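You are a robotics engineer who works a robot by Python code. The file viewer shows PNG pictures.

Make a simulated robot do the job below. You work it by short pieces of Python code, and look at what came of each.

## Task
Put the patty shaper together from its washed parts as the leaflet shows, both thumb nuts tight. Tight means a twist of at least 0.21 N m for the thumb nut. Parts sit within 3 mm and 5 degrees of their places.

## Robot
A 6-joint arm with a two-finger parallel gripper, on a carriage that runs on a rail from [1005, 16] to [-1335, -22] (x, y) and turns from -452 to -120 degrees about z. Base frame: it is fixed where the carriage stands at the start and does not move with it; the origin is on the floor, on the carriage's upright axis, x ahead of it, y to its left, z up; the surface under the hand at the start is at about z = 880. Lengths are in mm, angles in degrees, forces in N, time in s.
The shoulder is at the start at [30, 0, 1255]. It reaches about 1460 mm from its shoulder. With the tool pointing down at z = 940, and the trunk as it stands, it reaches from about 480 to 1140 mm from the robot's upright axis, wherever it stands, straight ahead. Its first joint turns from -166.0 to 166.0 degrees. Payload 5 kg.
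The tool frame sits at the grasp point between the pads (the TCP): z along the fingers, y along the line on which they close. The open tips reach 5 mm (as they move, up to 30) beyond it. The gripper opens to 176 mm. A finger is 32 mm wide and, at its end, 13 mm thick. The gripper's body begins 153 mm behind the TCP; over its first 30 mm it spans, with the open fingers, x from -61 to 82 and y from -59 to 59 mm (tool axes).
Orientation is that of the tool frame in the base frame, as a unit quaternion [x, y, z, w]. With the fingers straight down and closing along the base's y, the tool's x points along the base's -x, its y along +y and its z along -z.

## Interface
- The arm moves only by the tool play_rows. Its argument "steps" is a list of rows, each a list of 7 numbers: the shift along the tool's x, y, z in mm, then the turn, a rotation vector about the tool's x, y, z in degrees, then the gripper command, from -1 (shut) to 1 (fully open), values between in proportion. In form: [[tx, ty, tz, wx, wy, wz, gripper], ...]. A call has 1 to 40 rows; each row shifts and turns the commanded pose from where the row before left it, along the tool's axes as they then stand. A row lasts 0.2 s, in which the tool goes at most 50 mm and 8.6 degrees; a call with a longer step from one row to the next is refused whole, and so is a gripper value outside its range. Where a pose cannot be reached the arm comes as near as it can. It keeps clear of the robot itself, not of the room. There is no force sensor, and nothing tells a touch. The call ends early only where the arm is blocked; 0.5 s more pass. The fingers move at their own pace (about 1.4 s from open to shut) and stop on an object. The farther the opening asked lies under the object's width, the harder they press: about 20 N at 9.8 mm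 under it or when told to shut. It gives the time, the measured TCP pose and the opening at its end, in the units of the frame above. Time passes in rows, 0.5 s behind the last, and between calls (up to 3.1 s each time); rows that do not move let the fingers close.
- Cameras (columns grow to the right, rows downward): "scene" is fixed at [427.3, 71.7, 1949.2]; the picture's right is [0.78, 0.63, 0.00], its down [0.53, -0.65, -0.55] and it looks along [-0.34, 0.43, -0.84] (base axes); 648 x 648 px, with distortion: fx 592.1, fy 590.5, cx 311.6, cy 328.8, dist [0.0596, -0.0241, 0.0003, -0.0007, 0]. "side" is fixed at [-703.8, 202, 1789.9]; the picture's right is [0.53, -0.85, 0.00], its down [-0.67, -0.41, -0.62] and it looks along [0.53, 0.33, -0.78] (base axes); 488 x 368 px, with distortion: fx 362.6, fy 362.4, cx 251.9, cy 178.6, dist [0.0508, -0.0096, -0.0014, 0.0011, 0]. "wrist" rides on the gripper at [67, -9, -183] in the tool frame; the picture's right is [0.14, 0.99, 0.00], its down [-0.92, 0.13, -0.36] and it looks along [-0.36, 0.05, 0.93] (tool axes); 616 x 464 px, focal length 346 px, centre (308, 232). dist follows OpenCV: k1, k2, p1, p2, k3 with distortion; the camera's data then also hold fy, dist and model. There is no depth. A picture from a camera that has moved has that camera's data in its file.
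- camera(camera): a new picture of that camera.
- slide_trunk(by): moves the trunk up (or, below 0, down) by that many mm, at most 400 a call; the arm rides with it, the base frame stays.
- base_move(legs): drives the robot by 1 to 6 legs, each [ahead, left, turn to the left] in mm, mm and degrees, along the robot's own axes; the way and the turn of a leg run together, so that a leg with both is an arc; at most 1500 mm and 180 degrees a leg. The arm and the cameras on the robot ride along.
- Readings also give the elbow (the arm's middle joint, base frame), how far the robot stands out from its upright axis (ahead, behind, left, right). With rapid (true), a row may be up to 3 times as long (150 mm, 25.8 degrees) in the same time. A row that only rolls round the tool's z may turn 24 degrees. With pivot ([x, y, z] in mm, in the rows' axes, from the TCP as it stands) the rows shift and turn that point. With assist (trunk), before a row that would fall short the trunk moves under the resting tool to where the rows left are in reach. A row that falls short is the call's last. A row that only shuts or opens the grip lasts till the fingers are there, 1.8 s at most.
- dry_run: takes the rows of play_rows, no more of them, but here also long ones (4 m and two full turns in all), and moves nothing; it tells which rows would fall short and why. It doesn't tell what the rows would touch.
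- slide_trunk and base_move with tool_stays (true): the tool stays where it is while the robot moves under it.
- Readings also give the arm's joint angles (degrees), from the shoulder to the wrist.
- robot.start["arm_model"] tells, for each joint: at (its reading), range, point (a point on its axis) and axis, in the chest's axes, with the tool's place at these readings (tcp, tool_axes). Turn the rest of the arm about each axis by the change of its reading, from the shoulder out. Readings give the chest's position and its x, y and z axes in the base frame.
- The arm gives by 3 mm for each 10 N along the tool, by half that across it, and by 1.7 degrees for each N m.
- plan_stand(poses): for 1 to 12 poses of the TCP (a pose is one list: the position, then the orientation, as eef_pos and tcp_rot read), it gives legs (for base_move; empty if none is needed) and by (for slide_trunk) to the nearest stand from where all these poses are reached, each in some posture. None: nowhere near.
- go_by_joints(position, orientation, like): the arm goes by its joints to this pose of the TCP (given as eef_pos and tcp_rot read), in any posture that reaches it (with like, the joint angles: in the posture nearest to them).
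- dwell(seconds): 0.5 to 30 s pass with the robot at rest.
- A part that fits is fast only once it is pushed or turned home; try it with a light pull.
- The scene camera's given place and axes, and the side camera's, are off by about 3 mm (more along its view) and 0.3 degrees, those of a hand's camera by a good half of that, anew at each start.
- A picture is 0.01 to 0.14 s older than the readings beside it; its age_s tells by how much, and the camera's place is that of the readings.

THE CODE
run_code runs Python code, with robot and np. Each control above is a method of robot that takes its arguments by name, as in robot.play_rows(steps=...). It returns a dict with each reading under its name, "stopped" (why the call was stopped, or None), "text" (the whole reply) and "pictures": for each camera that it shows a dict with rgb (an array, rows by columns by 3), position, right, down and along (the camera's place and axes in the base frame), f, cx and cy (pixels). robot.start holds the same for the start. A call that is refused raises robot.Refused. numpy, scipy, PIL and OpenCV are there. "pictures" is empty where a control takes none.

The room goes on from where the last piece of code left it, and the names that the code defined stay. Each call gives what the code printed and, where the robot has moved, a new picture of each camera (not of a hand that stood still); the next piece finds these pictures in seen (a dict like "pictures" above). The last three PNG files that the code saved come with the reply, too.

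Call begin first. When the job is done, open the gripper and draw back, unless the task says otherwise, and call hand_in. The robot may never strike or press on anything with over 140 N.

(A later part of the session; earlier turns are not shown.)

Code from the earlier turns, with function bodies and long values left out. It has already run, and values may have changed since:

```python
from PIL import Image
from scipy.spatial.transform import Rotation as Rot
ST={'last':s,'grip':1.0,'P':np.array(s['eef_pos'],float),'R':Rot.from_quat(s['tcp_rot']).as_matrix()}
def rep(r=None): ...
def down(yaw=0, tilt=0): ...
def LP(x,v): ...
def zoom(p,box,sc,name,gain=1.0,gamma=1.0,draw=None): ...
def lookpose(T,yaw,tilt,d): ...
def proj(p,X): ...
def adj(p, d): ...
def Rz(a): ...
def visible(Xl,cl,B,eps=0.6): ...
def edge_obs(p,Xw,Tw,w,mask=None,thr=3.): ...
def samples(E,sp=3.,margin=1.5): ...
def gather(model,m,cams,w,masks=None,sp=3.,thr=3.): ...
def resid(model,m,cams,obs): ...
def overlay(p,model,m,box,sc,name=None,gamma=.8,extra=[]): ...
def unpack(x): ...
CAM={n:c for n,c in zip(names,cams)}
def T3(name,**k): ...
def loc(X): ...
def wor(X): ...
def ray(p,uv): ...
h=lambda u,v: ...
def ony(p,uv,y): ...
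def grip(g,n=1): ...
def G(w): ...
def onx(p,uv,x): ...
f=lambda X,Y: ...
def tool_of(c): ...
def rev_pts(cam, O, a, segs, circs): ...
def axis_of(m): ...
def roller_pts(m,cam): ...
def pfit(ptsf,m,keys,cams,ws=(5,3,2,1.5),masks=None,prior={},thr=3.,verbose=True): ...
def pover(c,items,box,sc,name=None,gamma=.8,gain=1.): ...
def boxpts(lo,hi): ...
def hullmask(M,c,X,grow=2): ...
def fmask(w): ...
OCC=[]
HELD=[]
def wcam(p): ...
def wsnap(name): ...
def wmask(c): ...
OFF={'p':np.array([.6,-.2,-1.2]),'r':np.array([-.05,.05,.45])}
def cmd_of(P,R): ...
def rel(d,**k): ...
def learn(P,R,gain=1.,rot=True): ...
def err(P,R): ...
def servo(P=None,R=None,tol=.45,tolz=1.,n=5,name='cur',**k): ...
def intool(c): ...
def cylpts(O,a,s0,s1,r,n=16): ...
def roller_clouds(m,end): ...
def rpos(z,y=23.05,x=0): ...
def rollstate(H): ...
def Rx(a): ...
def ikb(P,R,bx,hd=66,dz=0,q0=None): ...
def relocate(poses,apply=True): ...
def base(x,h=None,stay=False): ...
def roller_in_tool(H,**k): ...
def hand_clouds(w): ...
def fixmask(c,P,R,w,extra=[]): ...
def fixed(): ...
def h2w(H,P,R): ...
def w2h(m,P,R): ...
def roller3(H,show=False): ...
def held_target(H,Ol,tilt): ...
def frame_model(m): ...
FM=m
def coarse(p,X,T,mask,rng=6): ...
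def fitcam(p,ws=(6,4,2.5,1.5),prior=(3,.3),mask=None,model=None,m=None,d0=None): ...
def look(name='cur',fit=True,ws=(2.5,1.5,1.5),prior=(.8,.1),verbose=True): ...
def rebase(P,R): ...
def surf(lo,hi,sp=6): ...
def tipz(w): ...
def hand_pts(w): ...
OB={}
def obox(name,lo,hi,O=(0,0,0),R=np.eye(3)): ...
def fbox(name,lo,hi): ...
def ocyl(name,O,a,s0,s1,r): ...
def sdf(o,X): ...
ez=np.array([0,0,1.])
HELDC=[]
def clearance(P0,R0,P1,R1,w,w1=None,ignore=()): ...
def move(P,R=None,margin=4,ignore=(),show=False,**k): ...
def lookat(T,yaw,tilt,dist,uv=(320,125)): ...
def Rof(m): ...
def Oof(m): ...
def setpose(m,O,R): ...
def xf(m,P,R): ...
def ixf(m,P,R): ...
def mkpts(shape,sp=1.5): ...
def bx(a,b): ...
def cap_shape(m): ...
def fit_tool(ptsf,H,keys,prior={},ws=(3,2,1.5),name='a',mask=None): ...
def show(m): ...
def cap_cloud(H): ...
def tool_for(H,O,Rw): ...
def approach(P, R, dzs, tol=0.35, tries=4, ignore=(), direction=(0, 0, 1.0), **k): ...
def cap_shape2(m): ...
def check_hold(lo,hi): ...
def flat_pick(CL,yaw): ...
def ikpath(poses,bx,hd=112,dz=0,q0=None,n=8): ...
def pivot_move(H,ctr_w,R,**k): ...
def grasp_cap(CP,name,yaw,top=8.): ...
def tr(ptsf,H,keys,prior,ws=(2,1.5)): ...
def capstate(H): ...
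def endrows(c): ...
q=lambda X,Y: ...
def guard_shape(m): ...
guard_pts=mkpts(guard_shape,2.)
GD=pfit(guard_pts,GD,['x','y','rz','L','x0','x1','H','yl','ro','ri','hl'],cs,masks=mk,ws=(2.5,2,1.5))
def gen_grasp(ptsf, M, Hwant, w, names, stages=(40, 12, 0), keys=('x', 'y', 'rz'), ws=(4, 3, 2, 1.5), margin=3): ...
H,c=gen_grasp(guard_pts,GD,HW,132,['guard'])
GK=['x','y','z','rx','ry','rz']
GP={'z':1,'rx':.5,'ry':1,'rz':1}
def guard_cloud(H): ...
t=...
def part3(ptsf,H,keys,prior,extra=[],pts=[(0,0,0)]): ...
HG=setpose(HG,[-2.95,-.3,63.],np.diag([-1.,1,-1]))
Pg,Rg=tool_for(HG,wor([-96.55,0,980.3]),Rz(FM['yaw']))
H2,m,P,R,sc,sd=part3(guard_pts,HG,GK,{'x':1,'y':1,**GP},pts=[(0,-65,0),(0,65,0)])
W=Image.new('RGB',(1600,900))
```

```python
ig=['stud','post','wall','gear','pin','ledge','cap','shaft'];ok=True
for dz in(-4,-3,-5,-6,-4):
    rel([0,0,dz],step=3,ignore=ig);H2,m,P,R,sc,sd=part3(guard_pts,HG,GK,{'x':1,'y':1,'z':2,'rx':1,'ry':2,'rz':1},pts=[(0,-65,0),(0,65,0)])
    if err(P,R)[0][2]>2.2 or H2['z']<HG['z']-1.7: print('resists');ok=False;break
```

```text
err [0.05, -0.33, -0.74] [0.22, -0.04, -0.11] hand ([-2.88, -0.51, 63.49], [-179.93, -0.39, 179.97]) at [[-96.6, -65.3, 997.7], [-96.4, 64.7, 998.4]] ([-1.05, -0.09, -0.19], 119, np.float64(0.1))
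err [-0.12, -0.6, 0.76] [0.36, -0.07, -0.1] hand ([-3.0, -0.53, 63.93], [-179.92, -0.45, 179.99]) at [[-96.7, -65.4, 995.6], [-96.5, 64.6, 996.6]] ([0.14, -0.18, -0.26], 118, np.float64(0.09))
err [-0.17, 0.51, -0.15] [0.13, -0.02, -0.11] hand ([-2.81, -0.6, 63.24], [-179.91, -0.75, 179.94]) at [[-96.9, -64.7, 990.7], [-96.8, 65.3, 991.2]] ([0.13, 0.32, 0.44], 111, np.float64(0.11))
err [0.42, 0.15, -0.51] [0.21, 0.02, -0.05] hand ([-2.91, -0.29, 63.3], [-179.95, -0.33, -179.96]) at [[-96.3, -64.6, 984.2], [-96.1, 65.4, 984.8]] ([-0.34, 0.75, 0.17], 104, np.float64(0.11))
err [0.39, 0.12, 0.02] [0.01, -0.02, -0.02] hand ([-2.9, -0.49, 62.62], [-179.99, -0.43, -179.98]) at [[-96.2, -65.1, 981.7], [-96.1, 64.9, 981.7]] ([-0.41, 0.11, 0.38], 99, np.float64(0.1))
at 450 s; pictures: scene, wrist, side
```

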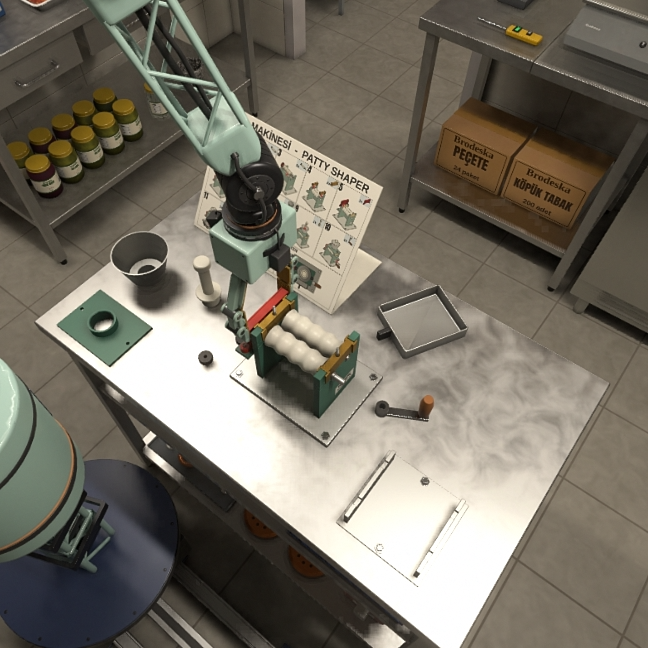

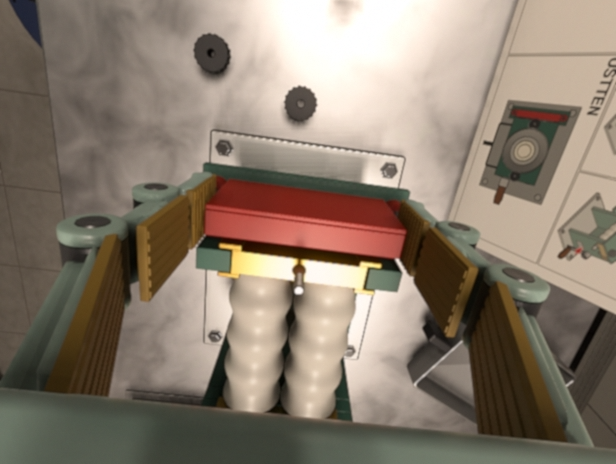

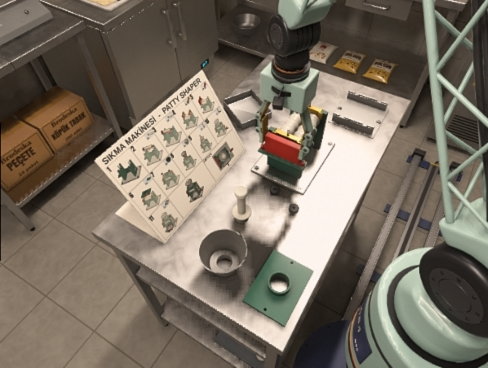

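```python
rel([0,0,-1.5],ignore=ig,hold=1);grip(G(130));HELDC.clear();HELD.clear();rel([0,0,60],step=15,ignore=ig)
move(wor([-75,0,1140]),down(1),hold=1)
GF=setpose(GD,wor([-96.5,0,980.5]),Rz(1));OCC.append(boxpts((-105,-74,980),(-86,74,992))@Rz(1).T+[FM['x'],FM['y'],0]);OCC.append(boxpts((-105,-57,980),(-86,57,1044))@Rz(1).T+[FM['x'],FM['y'],0])
fbox('guard',(-105.5,-74,980),(-86,74,1000));fbox('guard2',(-105,-57,980),(-86,57,1044))
P,R=look('a');c=CAM['a'];sc,sd=fixed()
m=pfit(guard_pts,GF,GK,[c,sc,sd],masks=[fmask(130),fixmask(sc,P,R,130),fixmask(sd,P,R,130)],ws=(2,1.5));print(loc(Oof(m)),show(m))
pover(c,[(guard_pts,m)],(200,110,420,230),6,'a.png')
move([80,440,1180],down(30),g=G(100),margin=10)
base(-850)
move([-340,345,1090],down(0),margin=15)
for i,(yw_,tl) in enumerate(((0,-5),(140,22))):
    P,R=lookat([-350,337,890],yw_,tl,320,(318,135));move(P,R,hold=2,margin=12,show=True);wsnap('C%d'%i);rep()
    zoom(CAM['C%d'%i],(190,20,450,260),4,'bc'[i]+'.png',gamma=.8)
```

```text
a tool [-17.56, 510.11, 1140.47] -cmd [0.92, 2.06, -1.94] rot-cmd [0.18, -0.09, -0.13] ([0.43, 0.03, -0.15], 200, np.float64(0.29))
{'x': -39.46, 'y': 509.81, 'z': 981.75, 'rx': 0.05, 'ry': 0.9, 'rz': 0.07} n 763 med 0.22
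[-96.6   0.4 981.8] ([-39.46, 509.81, 981.75], [0.05, 0.9, 1.07])
['robot x, y, heading: [-862.6, -13.1, 112.7]', 'chest position: [-859.2, -14.9, 1254.6]']
t 457.5 pos [-478.3  430.8 1182.5] cmd [-478.3  430.8 1182.5] drot [0.0, 0.0, 0.0] open 99.5 q [65.9, 18.3, 0.0, 123.5, 0.2, 38.3, 16.7] stop None
clear [(41.3, 'hopper'), (89.9, 'lid')]
t 461.0 pos [-300.   330.7 1022.6] cmd [-301.4  332.1 1021.5] drot [0.0, 0.16, 0.0] open 99.9 q [84.6, 36.4, 0.0, 116.2, 4.5, 32.0, 23.9] stop None
clear [(40.0, 'hopper'), (82.8, 'lid')]
t 465.4 pos [-335.   331.  1028.3] cmd [-334.3  330.2 1029.3] drot [-0.06, -0.0, -0.15] open 99.0 q [92.0, 37.5, 0.0, 116.9, 30.0, 40.9, -144.8] stop None
at 465 s; pictures: scene, wrist, side, a.png, b.png, c.png
```

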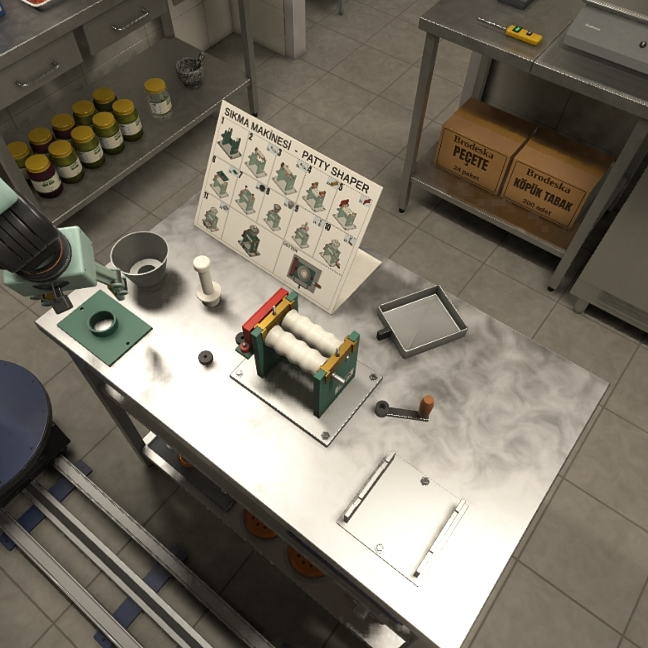

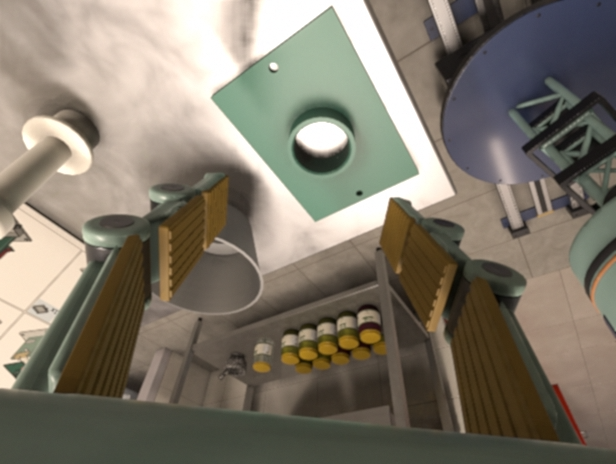

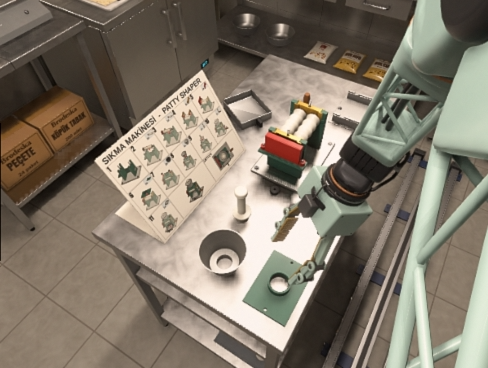

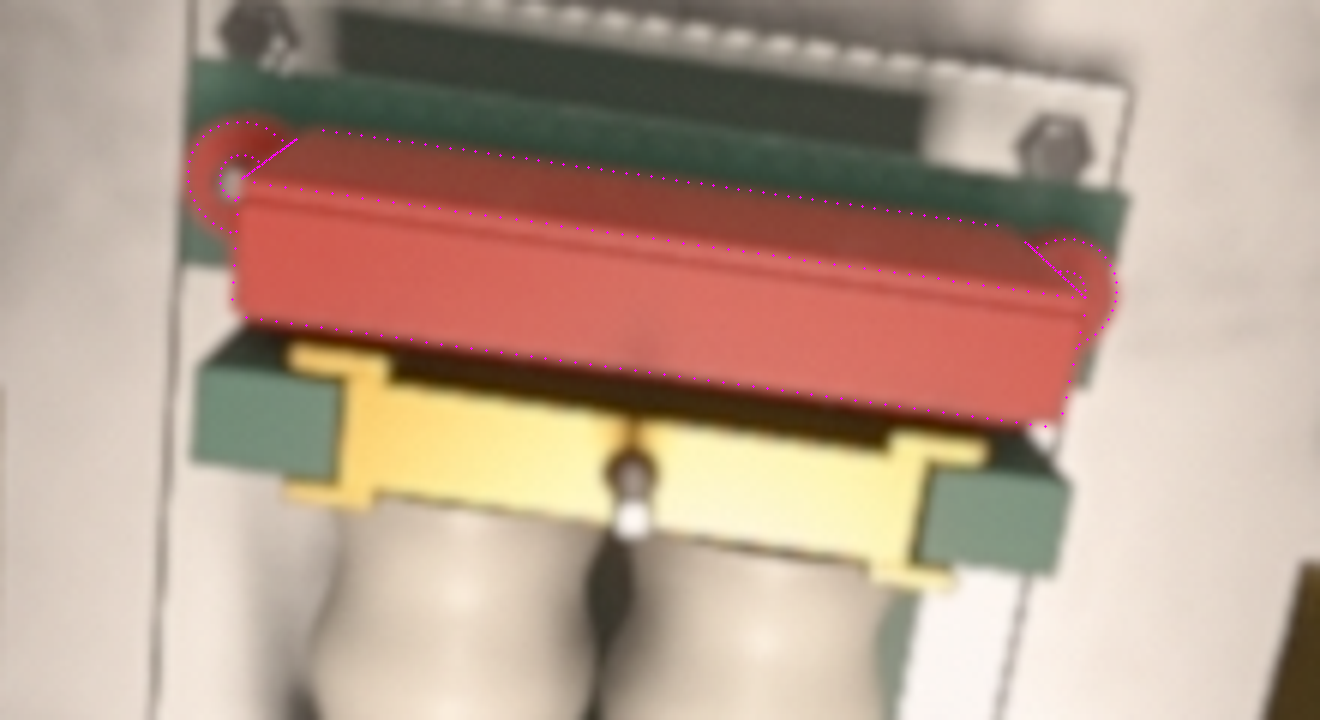

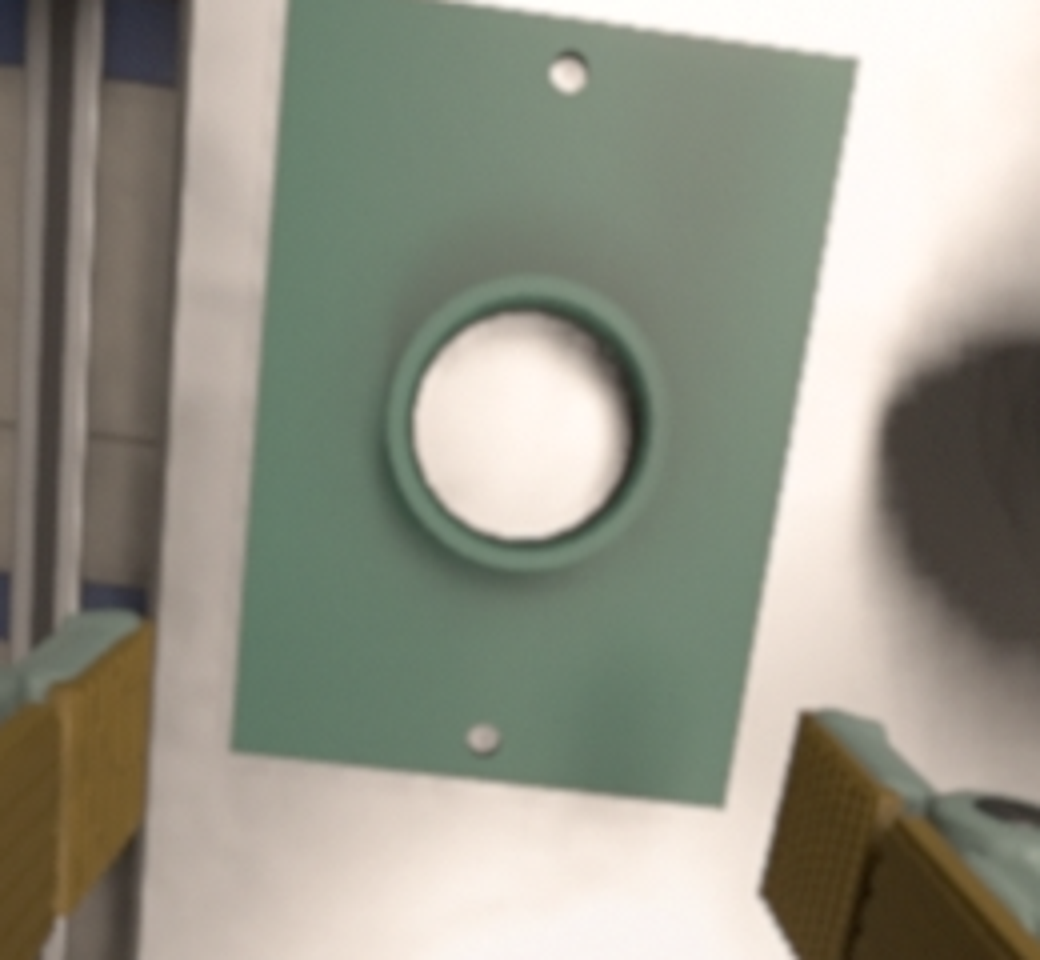

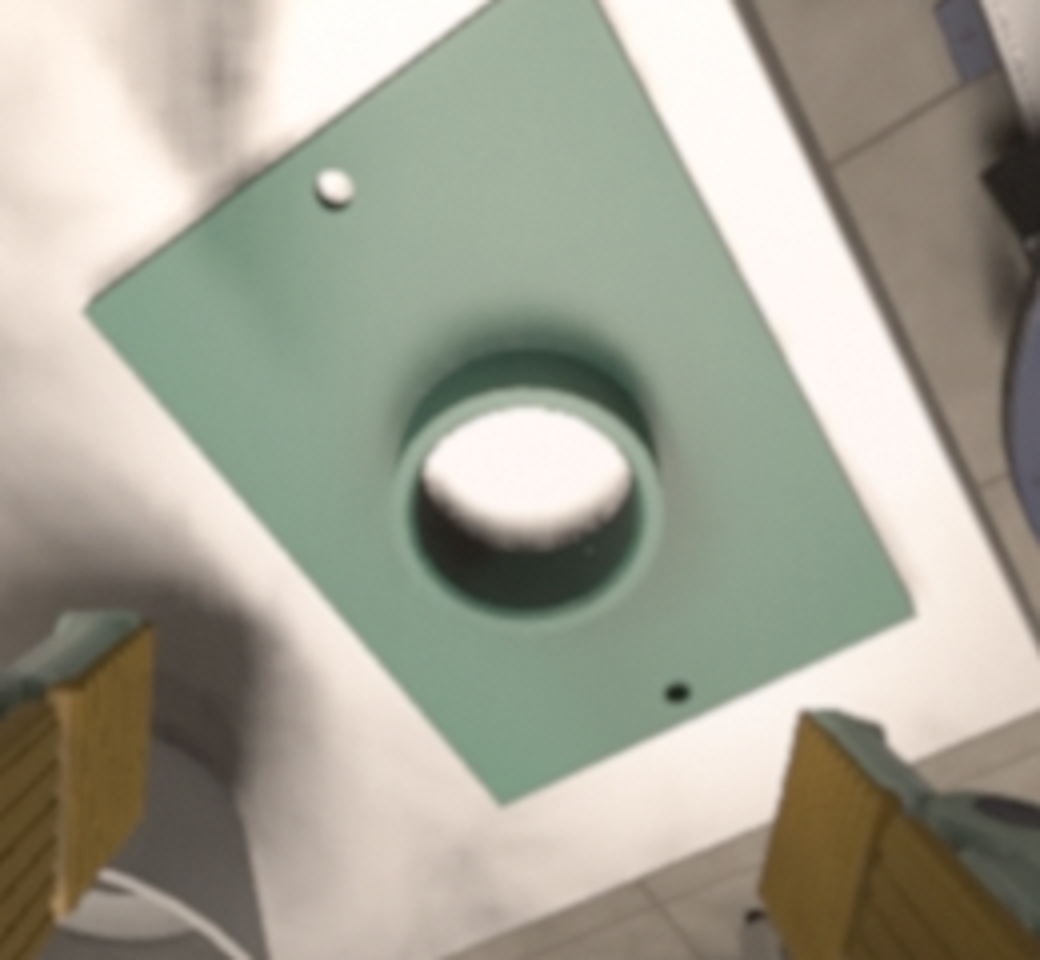

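```python
q=lambda X,Y:(190+X/4,20+Y/4)
a_=T3('hole-x',C0=q(569,72),C1=q(678,692));b_=T3('hole+x',C0=q(484,739),C1=q(334,189));T3('corner',C0=q(724,807),C1=q(85,312));T3('corner2',C0=q(858,60),C1=q(503,806));T3('collar',C0=q(526,423),C1=q(527,509))
def lid_shape(m):
    a,b,xh,rh,ro,ri,hc=[m[k] for k in('a','b','xh','rh','ro','ri','hc')]
    E=[[(-a,-b,0),(a,-b,0)],[(-a,b,0),(a,b,0)],[(-a,-b,0),(-a,b,0)],[(a,-b,0),(a,b,0)]]
    return E,[],[((-xh,0,0),rh,20),((xh,0,0),rh,20),((0,0,hc),ro,60),((0,0,hc),ri,60)]
lid_pts=mkpts(lid_shape,3.)
LD=setpose(dict(a=81.,b=60.,xh=72.,rh=3.8,ro=30.,ri=26.,hc=18.),(a_+b_)/2,Rz(np.degrees(np.arctan2(*(b_-a_)[[1,0]]))))
sc,sd=fixed();P,R=tool_of(CAM['C1']);cs=[CAM['C0'],CAM['C1'],sc];mk=[fmask(100)]*2+[fixmask(sc,P,R,100)]
LD=pfit(lid_pts,LD,['x','y','z','rz','a','b','hc'],cs,masks=mk,ws=(4,3))
LD=pfit(lid_pts,LD,['x','y','z','rz','a','b','xh','rh','ro','ri','hc'],cs,masks=mk,ws=(2,1.5,1.5));print(show(LD))
for i in range(2): pover(cs[i],[(lid_pts,LD)],(190,0,450,240),4,'ab'[i]+'.png')
```

```text
hole-x [-429.5  336.1  886.3] local [-489.6 -166.6  886.3] [[-0.1, -0.1], [-0.1, 0.0]]
hole+x [-285.2  338.5  884.3] local [-345.2 -166.6  884.3] [[0.0, 0.0], [-0.0, 0.0]]
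corner [-276.6  398.7  885.2] local [-335.6 -106.6  885.1] [[-0.2, -0.2], [-0.3, 0.0]]
corner2 [-440.7  396.1  885.1] local [-499.7 -106.3  885.1] [[-0.3, -0.2], [-0.3, 0.0]]
collar [-358.   337.1  901.3] local [-418.1 -166.8  901.3] [[0.2, 0.2], [0.2, 0.0]]
{'x': -357.48, 'y': 337.47, 'z': 883.86, 'rz': -0.15, 'a': 82.94, 'b': 60.71, 'hc': 20.98} n 878 med 0.39
{'x': -357.39, 'y': 337.35, 'z': 884.24, 'rz': -0.15, 'a': 82.81, 'b': 60.64, 'xh': 71.99, 'rh': 3.16, 'ro': 29.62, 'ri': 25.48, 'hc': 22.16} n 817 med 0.22
([-357.39, 337.35, 884.24], [0.0, 0.0, 0.81])
at 465 s; pictures: a.png, b.png
```

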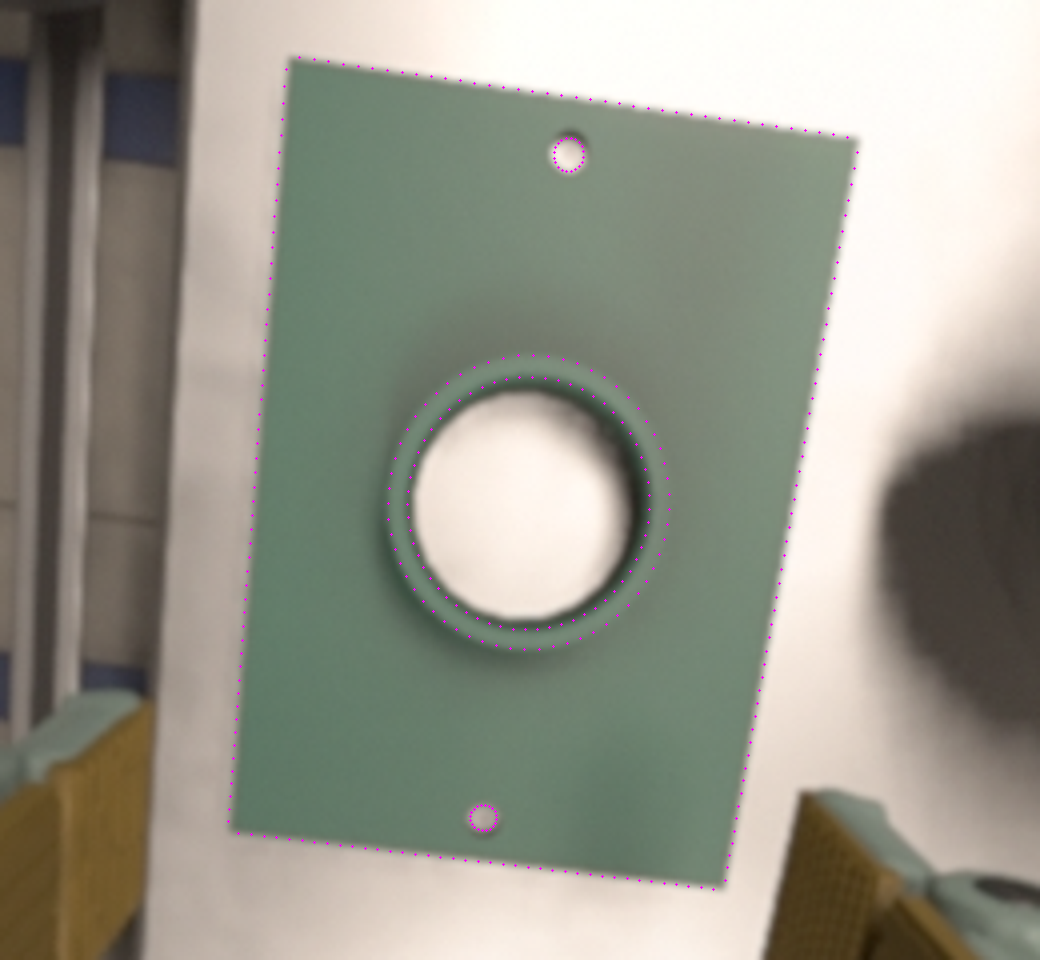

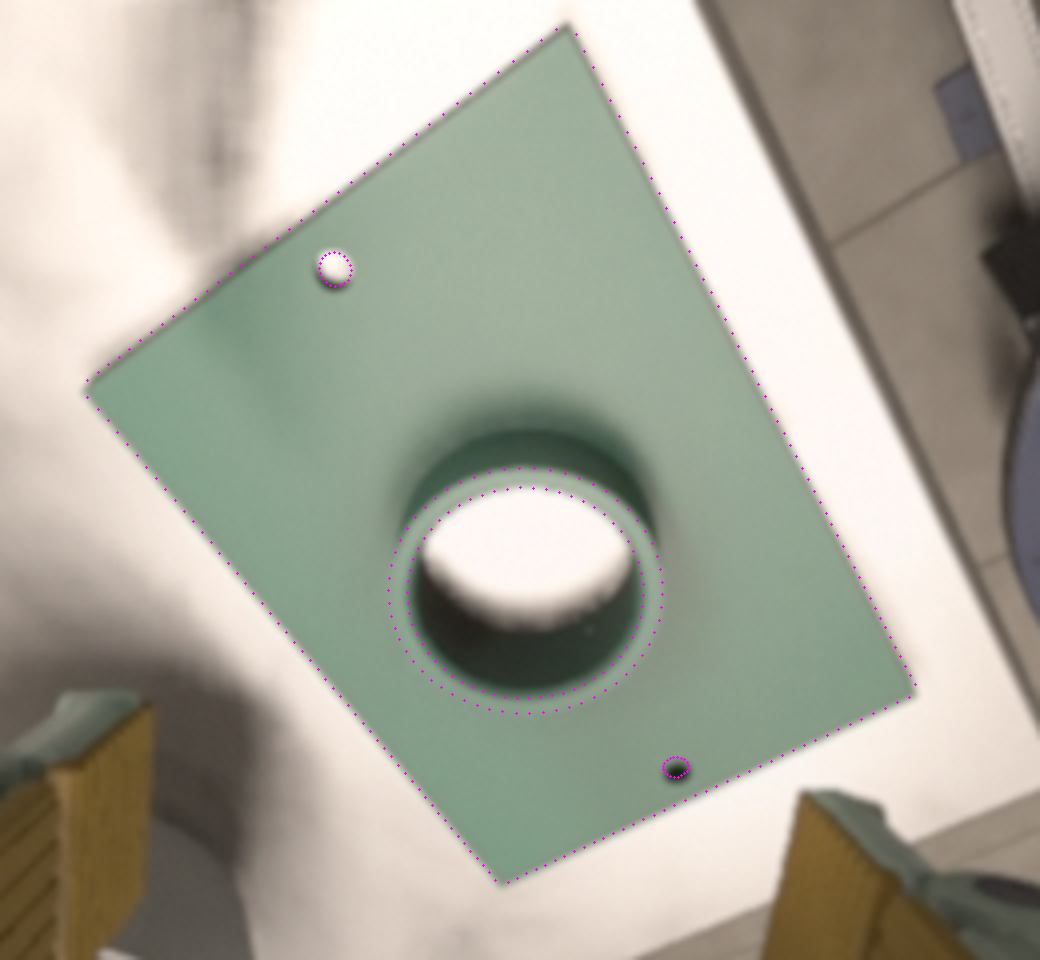

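```python
GFIT=m
LD.update(z=885.,a=82.3,b=60.2,rh=3.5,hc=21.);LD=pfit(lid_pts,LD,['x','y','rz','a','b','ro','ri','hc'],cs,masks=mk,ws=(2,1.5))
obox('lid',(-83,-61,870),(83,61,885.3),(LD['x'],LD['y'],0),Rz(.8));ocyl('lidc',(LD['x'],LD['y'],0),ez,880,907,30)
move([-350,330,1030],down(70),g=G(74),margin=10);move([-355,335,1010],down(1),margin=10)
HW=setpose(LD,[.9,0,31.5],np.diag([-1.,1,-1]))
H,c=gen_grasp(lid_pts,LD,HW,74,['lid'],stages=(40,10,0),ws=(3,2,1.5))
print(grip(-1));del OB['lid'],OB['lidc']
rel([0,0,10],step=4,ignore=['table'],hold=1);check_hold(54,62)
LK=['x','y','z','rx','ry','rz']
HL,t,c=fit_tool(lid_pts,H,LK,prior={'z':2,'rx':1,'ry':1},ws=(3,2,1.5));print(show(HL))
pover(t,[(lid_pts,HL)],(160,60,460,360),4,'a.png')
```

```text
{'x': -357.33, 'y': 337.25, 'rz': -0.12, 'a': 82.7, 'b': 60.55, 'ro': 29.6, 'ri': 25.47, 'hc': 21.59} n 811 med 0.25
 in tool ([-1.86, 1.5, 71.93], [-179.91, 0.28, -179.89]) want [ 0.9  0.  71.5]
 in tool ([0.99, -0.21, 39.11], [-179.97, 0.14, 179.67]) want [ 0.9  0.  41.5]
 in tool ([0.6, -0.94, 32.48], [-179.93, -0.25, -179.91]) want [ 0.9  0.  31.5]
58.8
{'x': 0.83, 'y': -0.0, 'z': 32.93, 'rx': -0.29, 'ry': -0.19, 'rz': -0.15} n 223 med 0.13
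([0.83, -0.0, 32.93], [179.78, -0.06, -179.76])
at 478 s; pictures: scene, wrist, side, a.png
```

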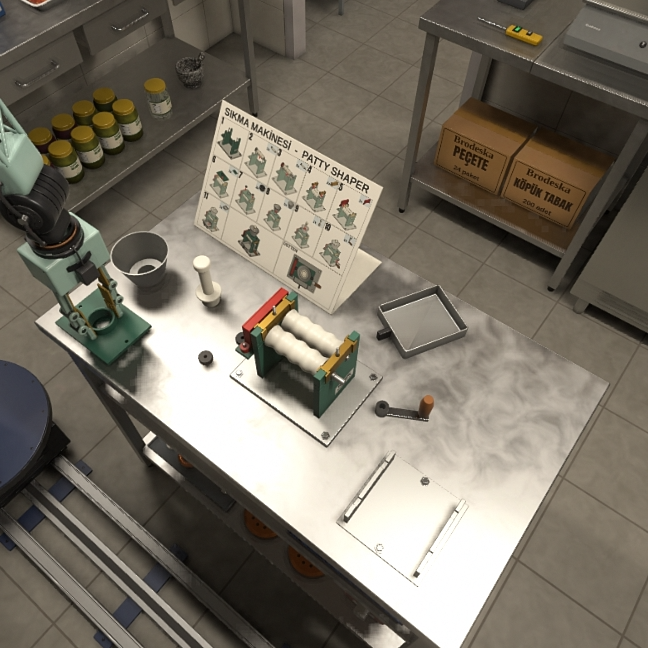

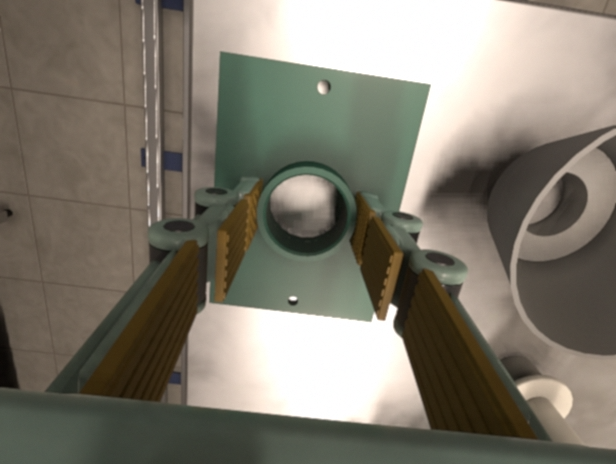

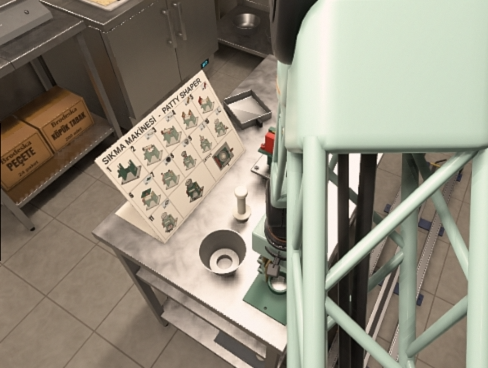

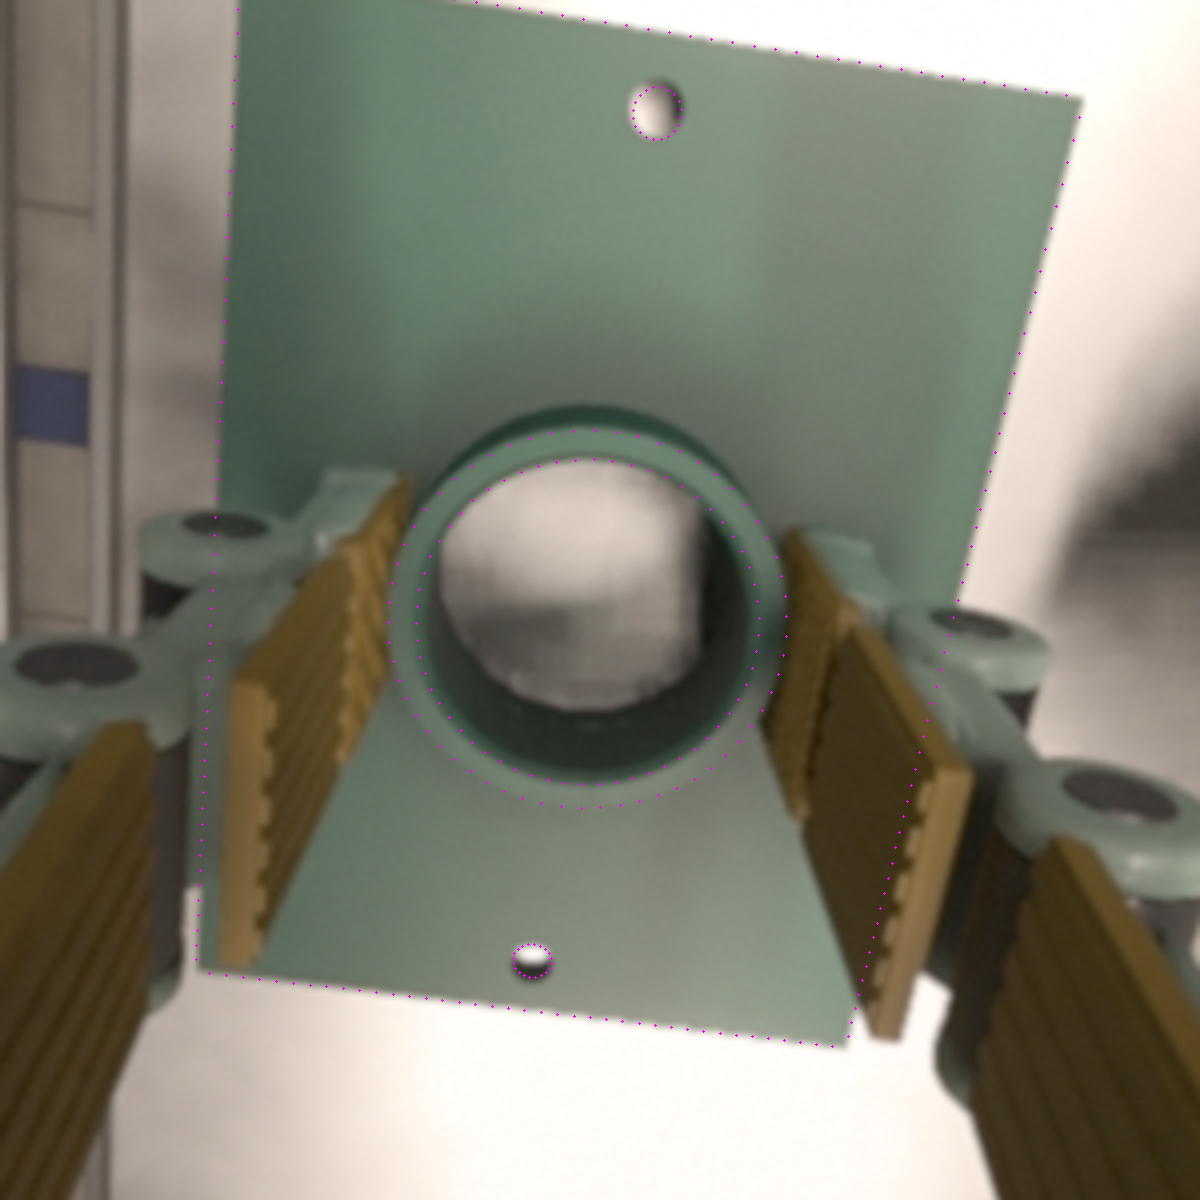

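```python
HL['rh']=4.0
HL=pfit(lid_pts,HL,LK+['a','b','rh','ro','ri','hc'],[t],masks=[fmask(59)],prior={'z':1,'rx':.5,'ry':.5},ws=(2,1.5));print(show(HL))
def lid_cloud(H): return surf((-82.5,-60.5,-5),(82.5,60.5,0),6)@Rof(H).T+Oof(H)
HELDC[:]=[lid_cloud(HL)];HELD[:]=[lid_cloud(HL)]
move([-345,325,1000],step=12,ignore=['table']);check_hold(54,62)
move([-300,330,1135],step=15);check_hold(54,62)
HL,t,c=fit_tool(lid_pts,HL,LK,prior={'z':2,'rx':1,'ry':1},ws=(2,1.5));print(show(HL))
base(-620);check_hold(54,62)
HL,t,c=fit_tool(lid_pts,HL,LK,prior={'z':2,'rx':1,'ry':1},ws=(2,1.5));print(show(HL))
# add the guard's top to the landmarks
_fm1=frame_model
def frame_model(m):
    E,B,R,O=_fm1(m);g=GFIT;f=lambda p:loc(Oof(g)+Rof(g)@np.array(p,float));L,x0,x1,H=g['L'],g['x0'],g['x1'],g['H']
    X=[[f((x0,-L,H)),f((x0,L,H))],[f((x1,-L,H)),f((x1,L,H))],[f((x0,-L,H)),f((x1,-L,H))],[f((x0,L,H)),f((x1,L,H))]]
    Bx=[[(-103.5,-56,980),(-86,56,1044)],[(-105,-73.5,980),(-88,73.5,992)]]
    return np.vstack([E,np.array(X)]),np.vstack([B,np.array(Bx,float)]),R,O
OCC[:]=OCC[:-2]
Pl,Rl=tool_for(HL,wor([0,0,1070.7+5]),Rz(FM['yaw']))
move(Pl+[0,-100,30],Rl,step=15,margin=10);move(Pl+[0,0,25],Rl,step=15,margin=10,hold=1)
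H2,m,P,R,sc,sd=part3(lid_pts,HL,LK,{'x':1,'y':1,'z':1,'rx':.5,'ry':.5},pts=[(-72,0,0),(72,0,0)])
overlay(CAM['cur'],frame_model,FM,(140,0,480,400),3,'b.png');pover(sc,[(lid_pts,m)],(230,250,390,400),7,'a.png')
```

```text
{'x': 1.45, 'y': -0.14, 'z': 31.53, 'rx': -0.0, 'ry': -0.48, 'rz': -0.15, 'a': 81.99, 'b': 60.22, 'rh': 3.78, 'ro': 29.49, 'ri': 25.78, 'hc': 20.99} n 224 med 0.07
([1.45, -0.14, 31.53], [-179.94, 0.23, -179.77])
{'x': 1.47, 'y': -0.12, 'z': 31.47, 'rx': 0.26, 'ry': -0.52, 'rz': -0.11} n 207 med 0.11
([1.47, -0.12, 31.47], [-179.67, 0.27, -179.81])
['robot x, y, heading: [-624.2, -11.0, 112.3]', 'chest position: [-623.2, -10.0, 1254.5]']
t 483.7 pos [ -64.5  338.7 1135.9] cmd [ -64.5  338.7 1135.9] drot [0.0, 0.0, 0.0] open 58.8 q [83.3, 26.6, 0.0, 115.9, -0.3, 37.2, 28.4] stop None
{'x': 1.47, 'y': -0.09, 'z': 31.43, 'rx': 0.31, 'ry': -0.55, 'rz': -0.09} n 219 med 0.08
([1.47, -0.09, 31.43], [-179.62, 0.29, -179.82])
err [2.05, -1.19, -0.22] [0.16, -0.14, 0.0] hand ([1.58, -0.05, 31.19], [-179.96, 0.18, -179.77]) at [[-70.0, -1.0, 1100.7], [74.0, -1.2, 1100.8]] ([1.53, -0.12, -0.34], 54, np.float64(0.12))
at 488 s; pictures: scene, wrist, side, b.png, a.png
```

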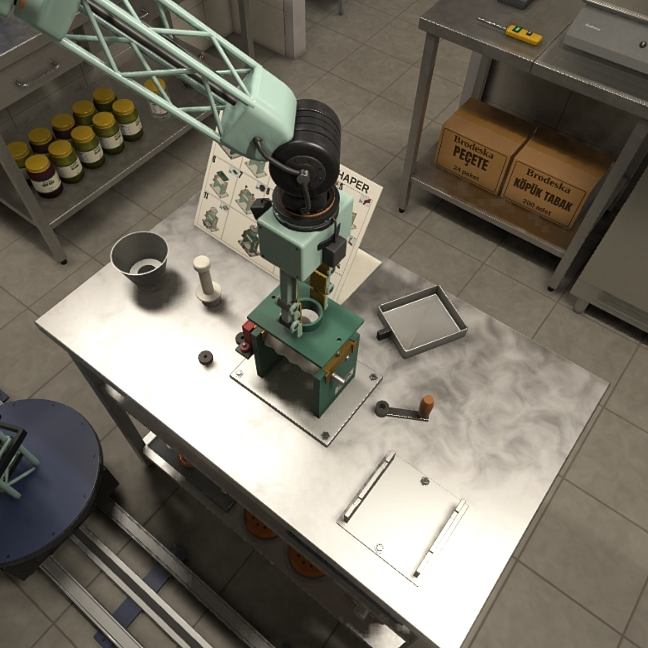

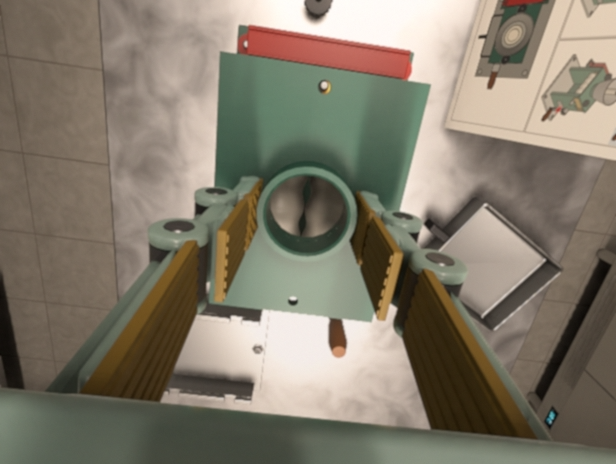

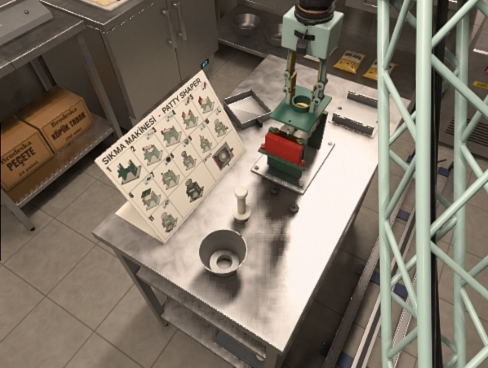

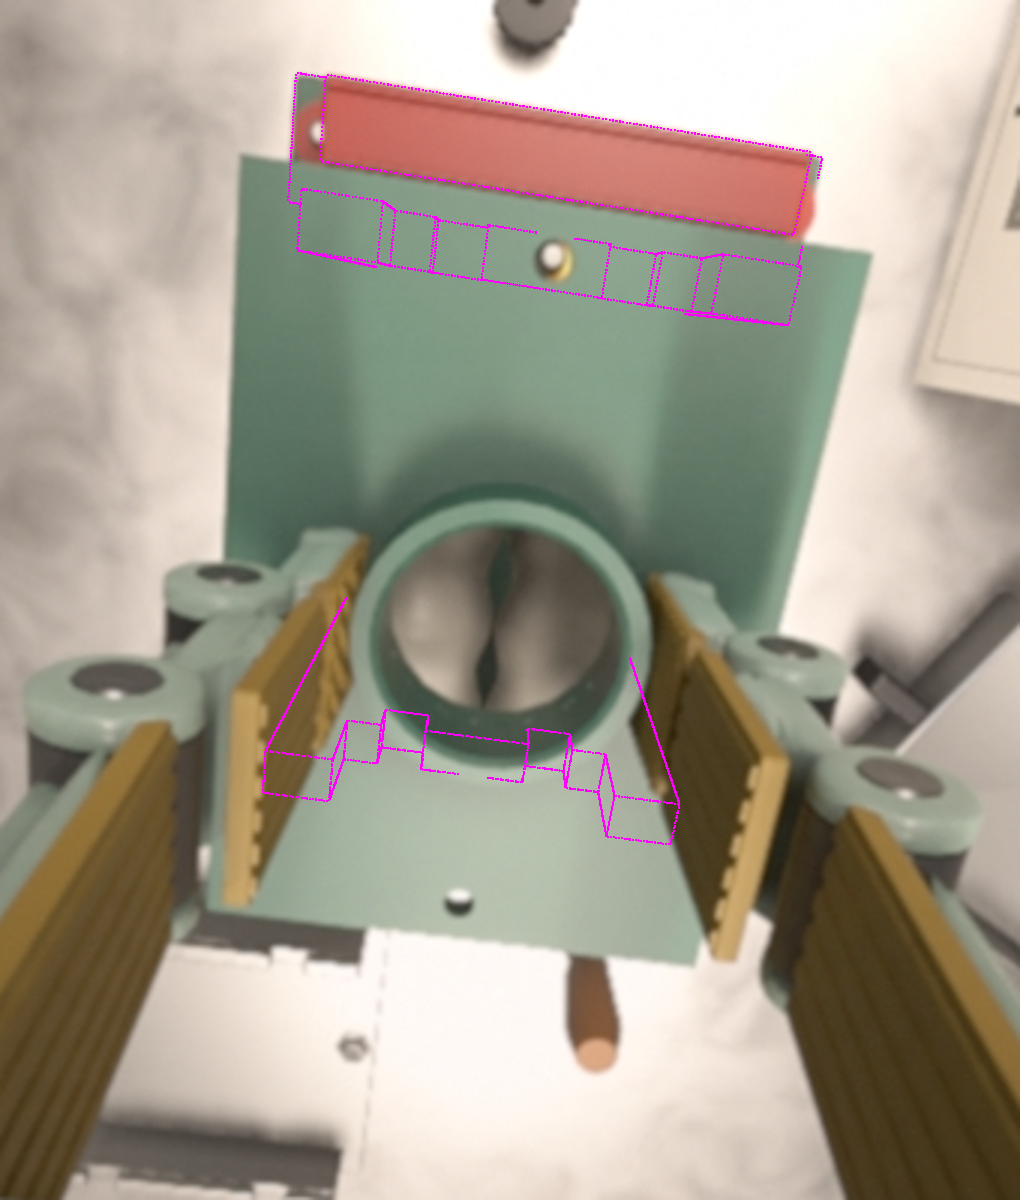

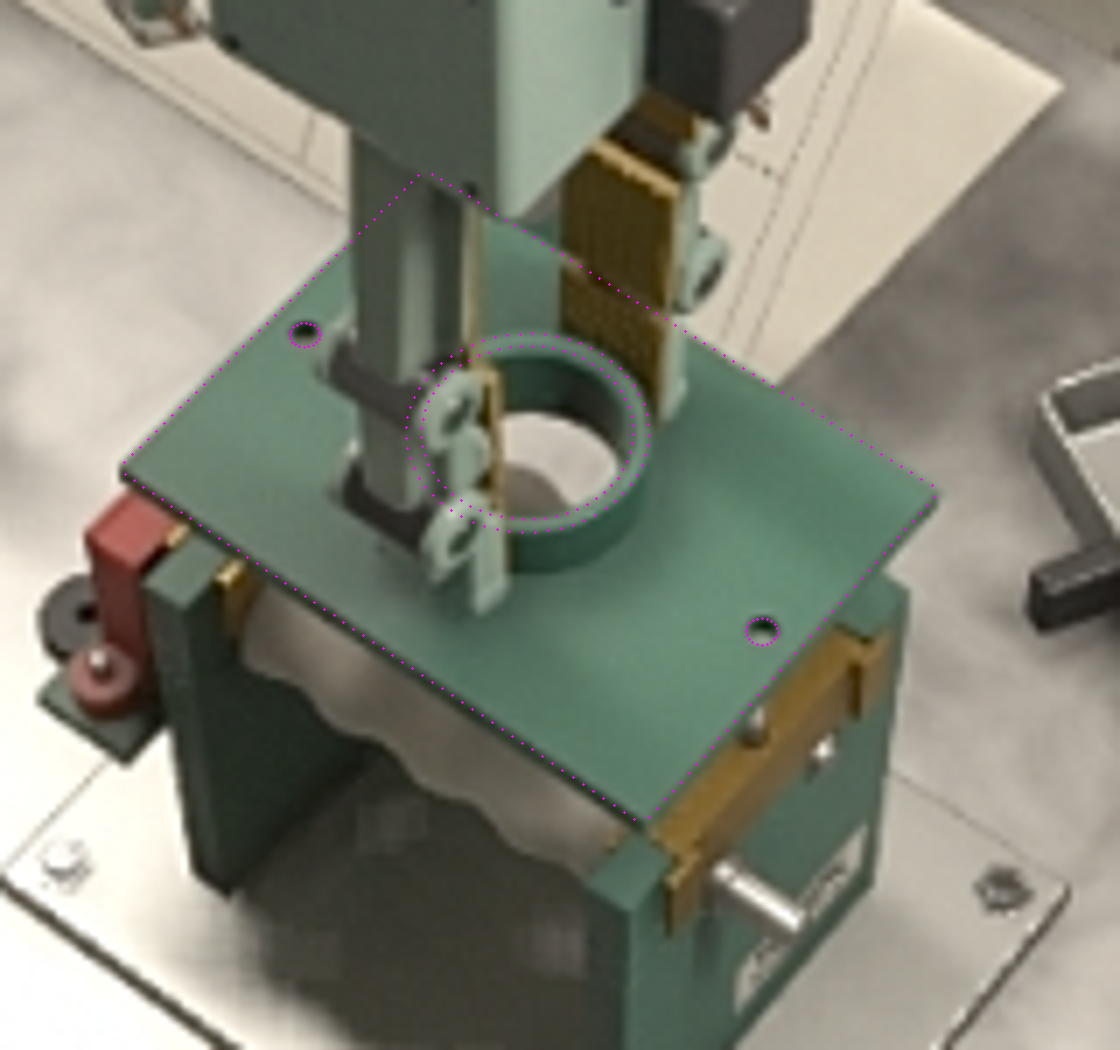

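```python
import inspect
print(rep())
print(Pl,Rl,HL,OFF)
```

```text
t 488.1 pos [  60.1  509.9 1131.8] cmd [  58.7  511.5 1132.1] drot [0.04, -0.06, -0.04] open 58.8 q [77.2, 40.4, 0.0, 87.7, -0.2, 52.2, 34.3] stop None
None
[  58.7  511.5 1107.1] [[-1. -0. -0.]
 [-0.  1. -0.]
 [ 0. -0. -1.]] {'a': 81.99447826825273, 'b': 60.223575823511126, 'xh': 71.98643690476374, 'rh': 3.78271515730267, 'ro': 29.49494568126015, 'ri': 25.780660973238454, 'hc': 20.988967454604982, 'x': 1.4695455986702852, 'y': -0.09070799574195768, 'z': 31.43368268422729, 'R0': array([[-1., -0., -0.],
       [-0.,  1., -0.],
       [ 0., -0., -1.]]), 'rx': 0.31225048045871756, 'ry': -0.5457789358626352, 'rz': -0.09487087867595156} {'p': array([0., 0., 0.]), 'r': array([0., 0., 0.])}
at 488 s; pictures: none, as the robot has not moved
```

```python
IG=['stud','post','cap','guard']
Pt,Rt=approach(Pl,Rl,[18,12,7],tol=.45,ignore=IG)
H2,m,P,R,sc,sd=part3(lid_pts,HL,LK,{'x':1,'y':1,'z':1,'rx':1,'ry':1,'rz':1},pts=[(-72,0,0),(72,0,0)])
from PIL import Image
Image.fromarray(CAM['cur']['rgb']).resize((1232,928),Image.LANCZOS).save('w.png')
print(rep())
```

```text
dz 18 err [1.91, -1.39, -0.08] [0.02, -0.07, -0.05] ([0.9, -1.51, -0.06], 53, np.float64(0.15))
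 dz 12 err [-0.26, -0.57, -0.26] [0.07, -0.06, 0.01] ([0.08, -0.4, 0.1], 52, np.float64(0.11))
 dz 7 err [-0.18, 0.01, -0.68] [-0.09, -0.14, 0.01] ([0.01, -0.65, 0.2], 51, np.float64(0.12))
err [-0.16, 0.01, -0.68] [-0.09, -0.14, 0.0] hand ([1.64, 0.07, 30.96], [-179.59, 0.06, -179.78]) at [[-72.2, 0.2, 1082.6], [71.7, 0.1, 1082.4]] ([0.03, -0.65, 0.2], 51, np.float64(0.12))
t 490.2 pos [  58.1  511.4 1113.6] cmd [  57.   513.3 1114.4] drot [0.11, -0.18, -0.08] open 58.8 q [77.1, 41.3, 0.0, 88.4, -0.2, 50.8, 34.5] stop None
None
at 490 s; pictures: scene, wrist, side, w.png
```

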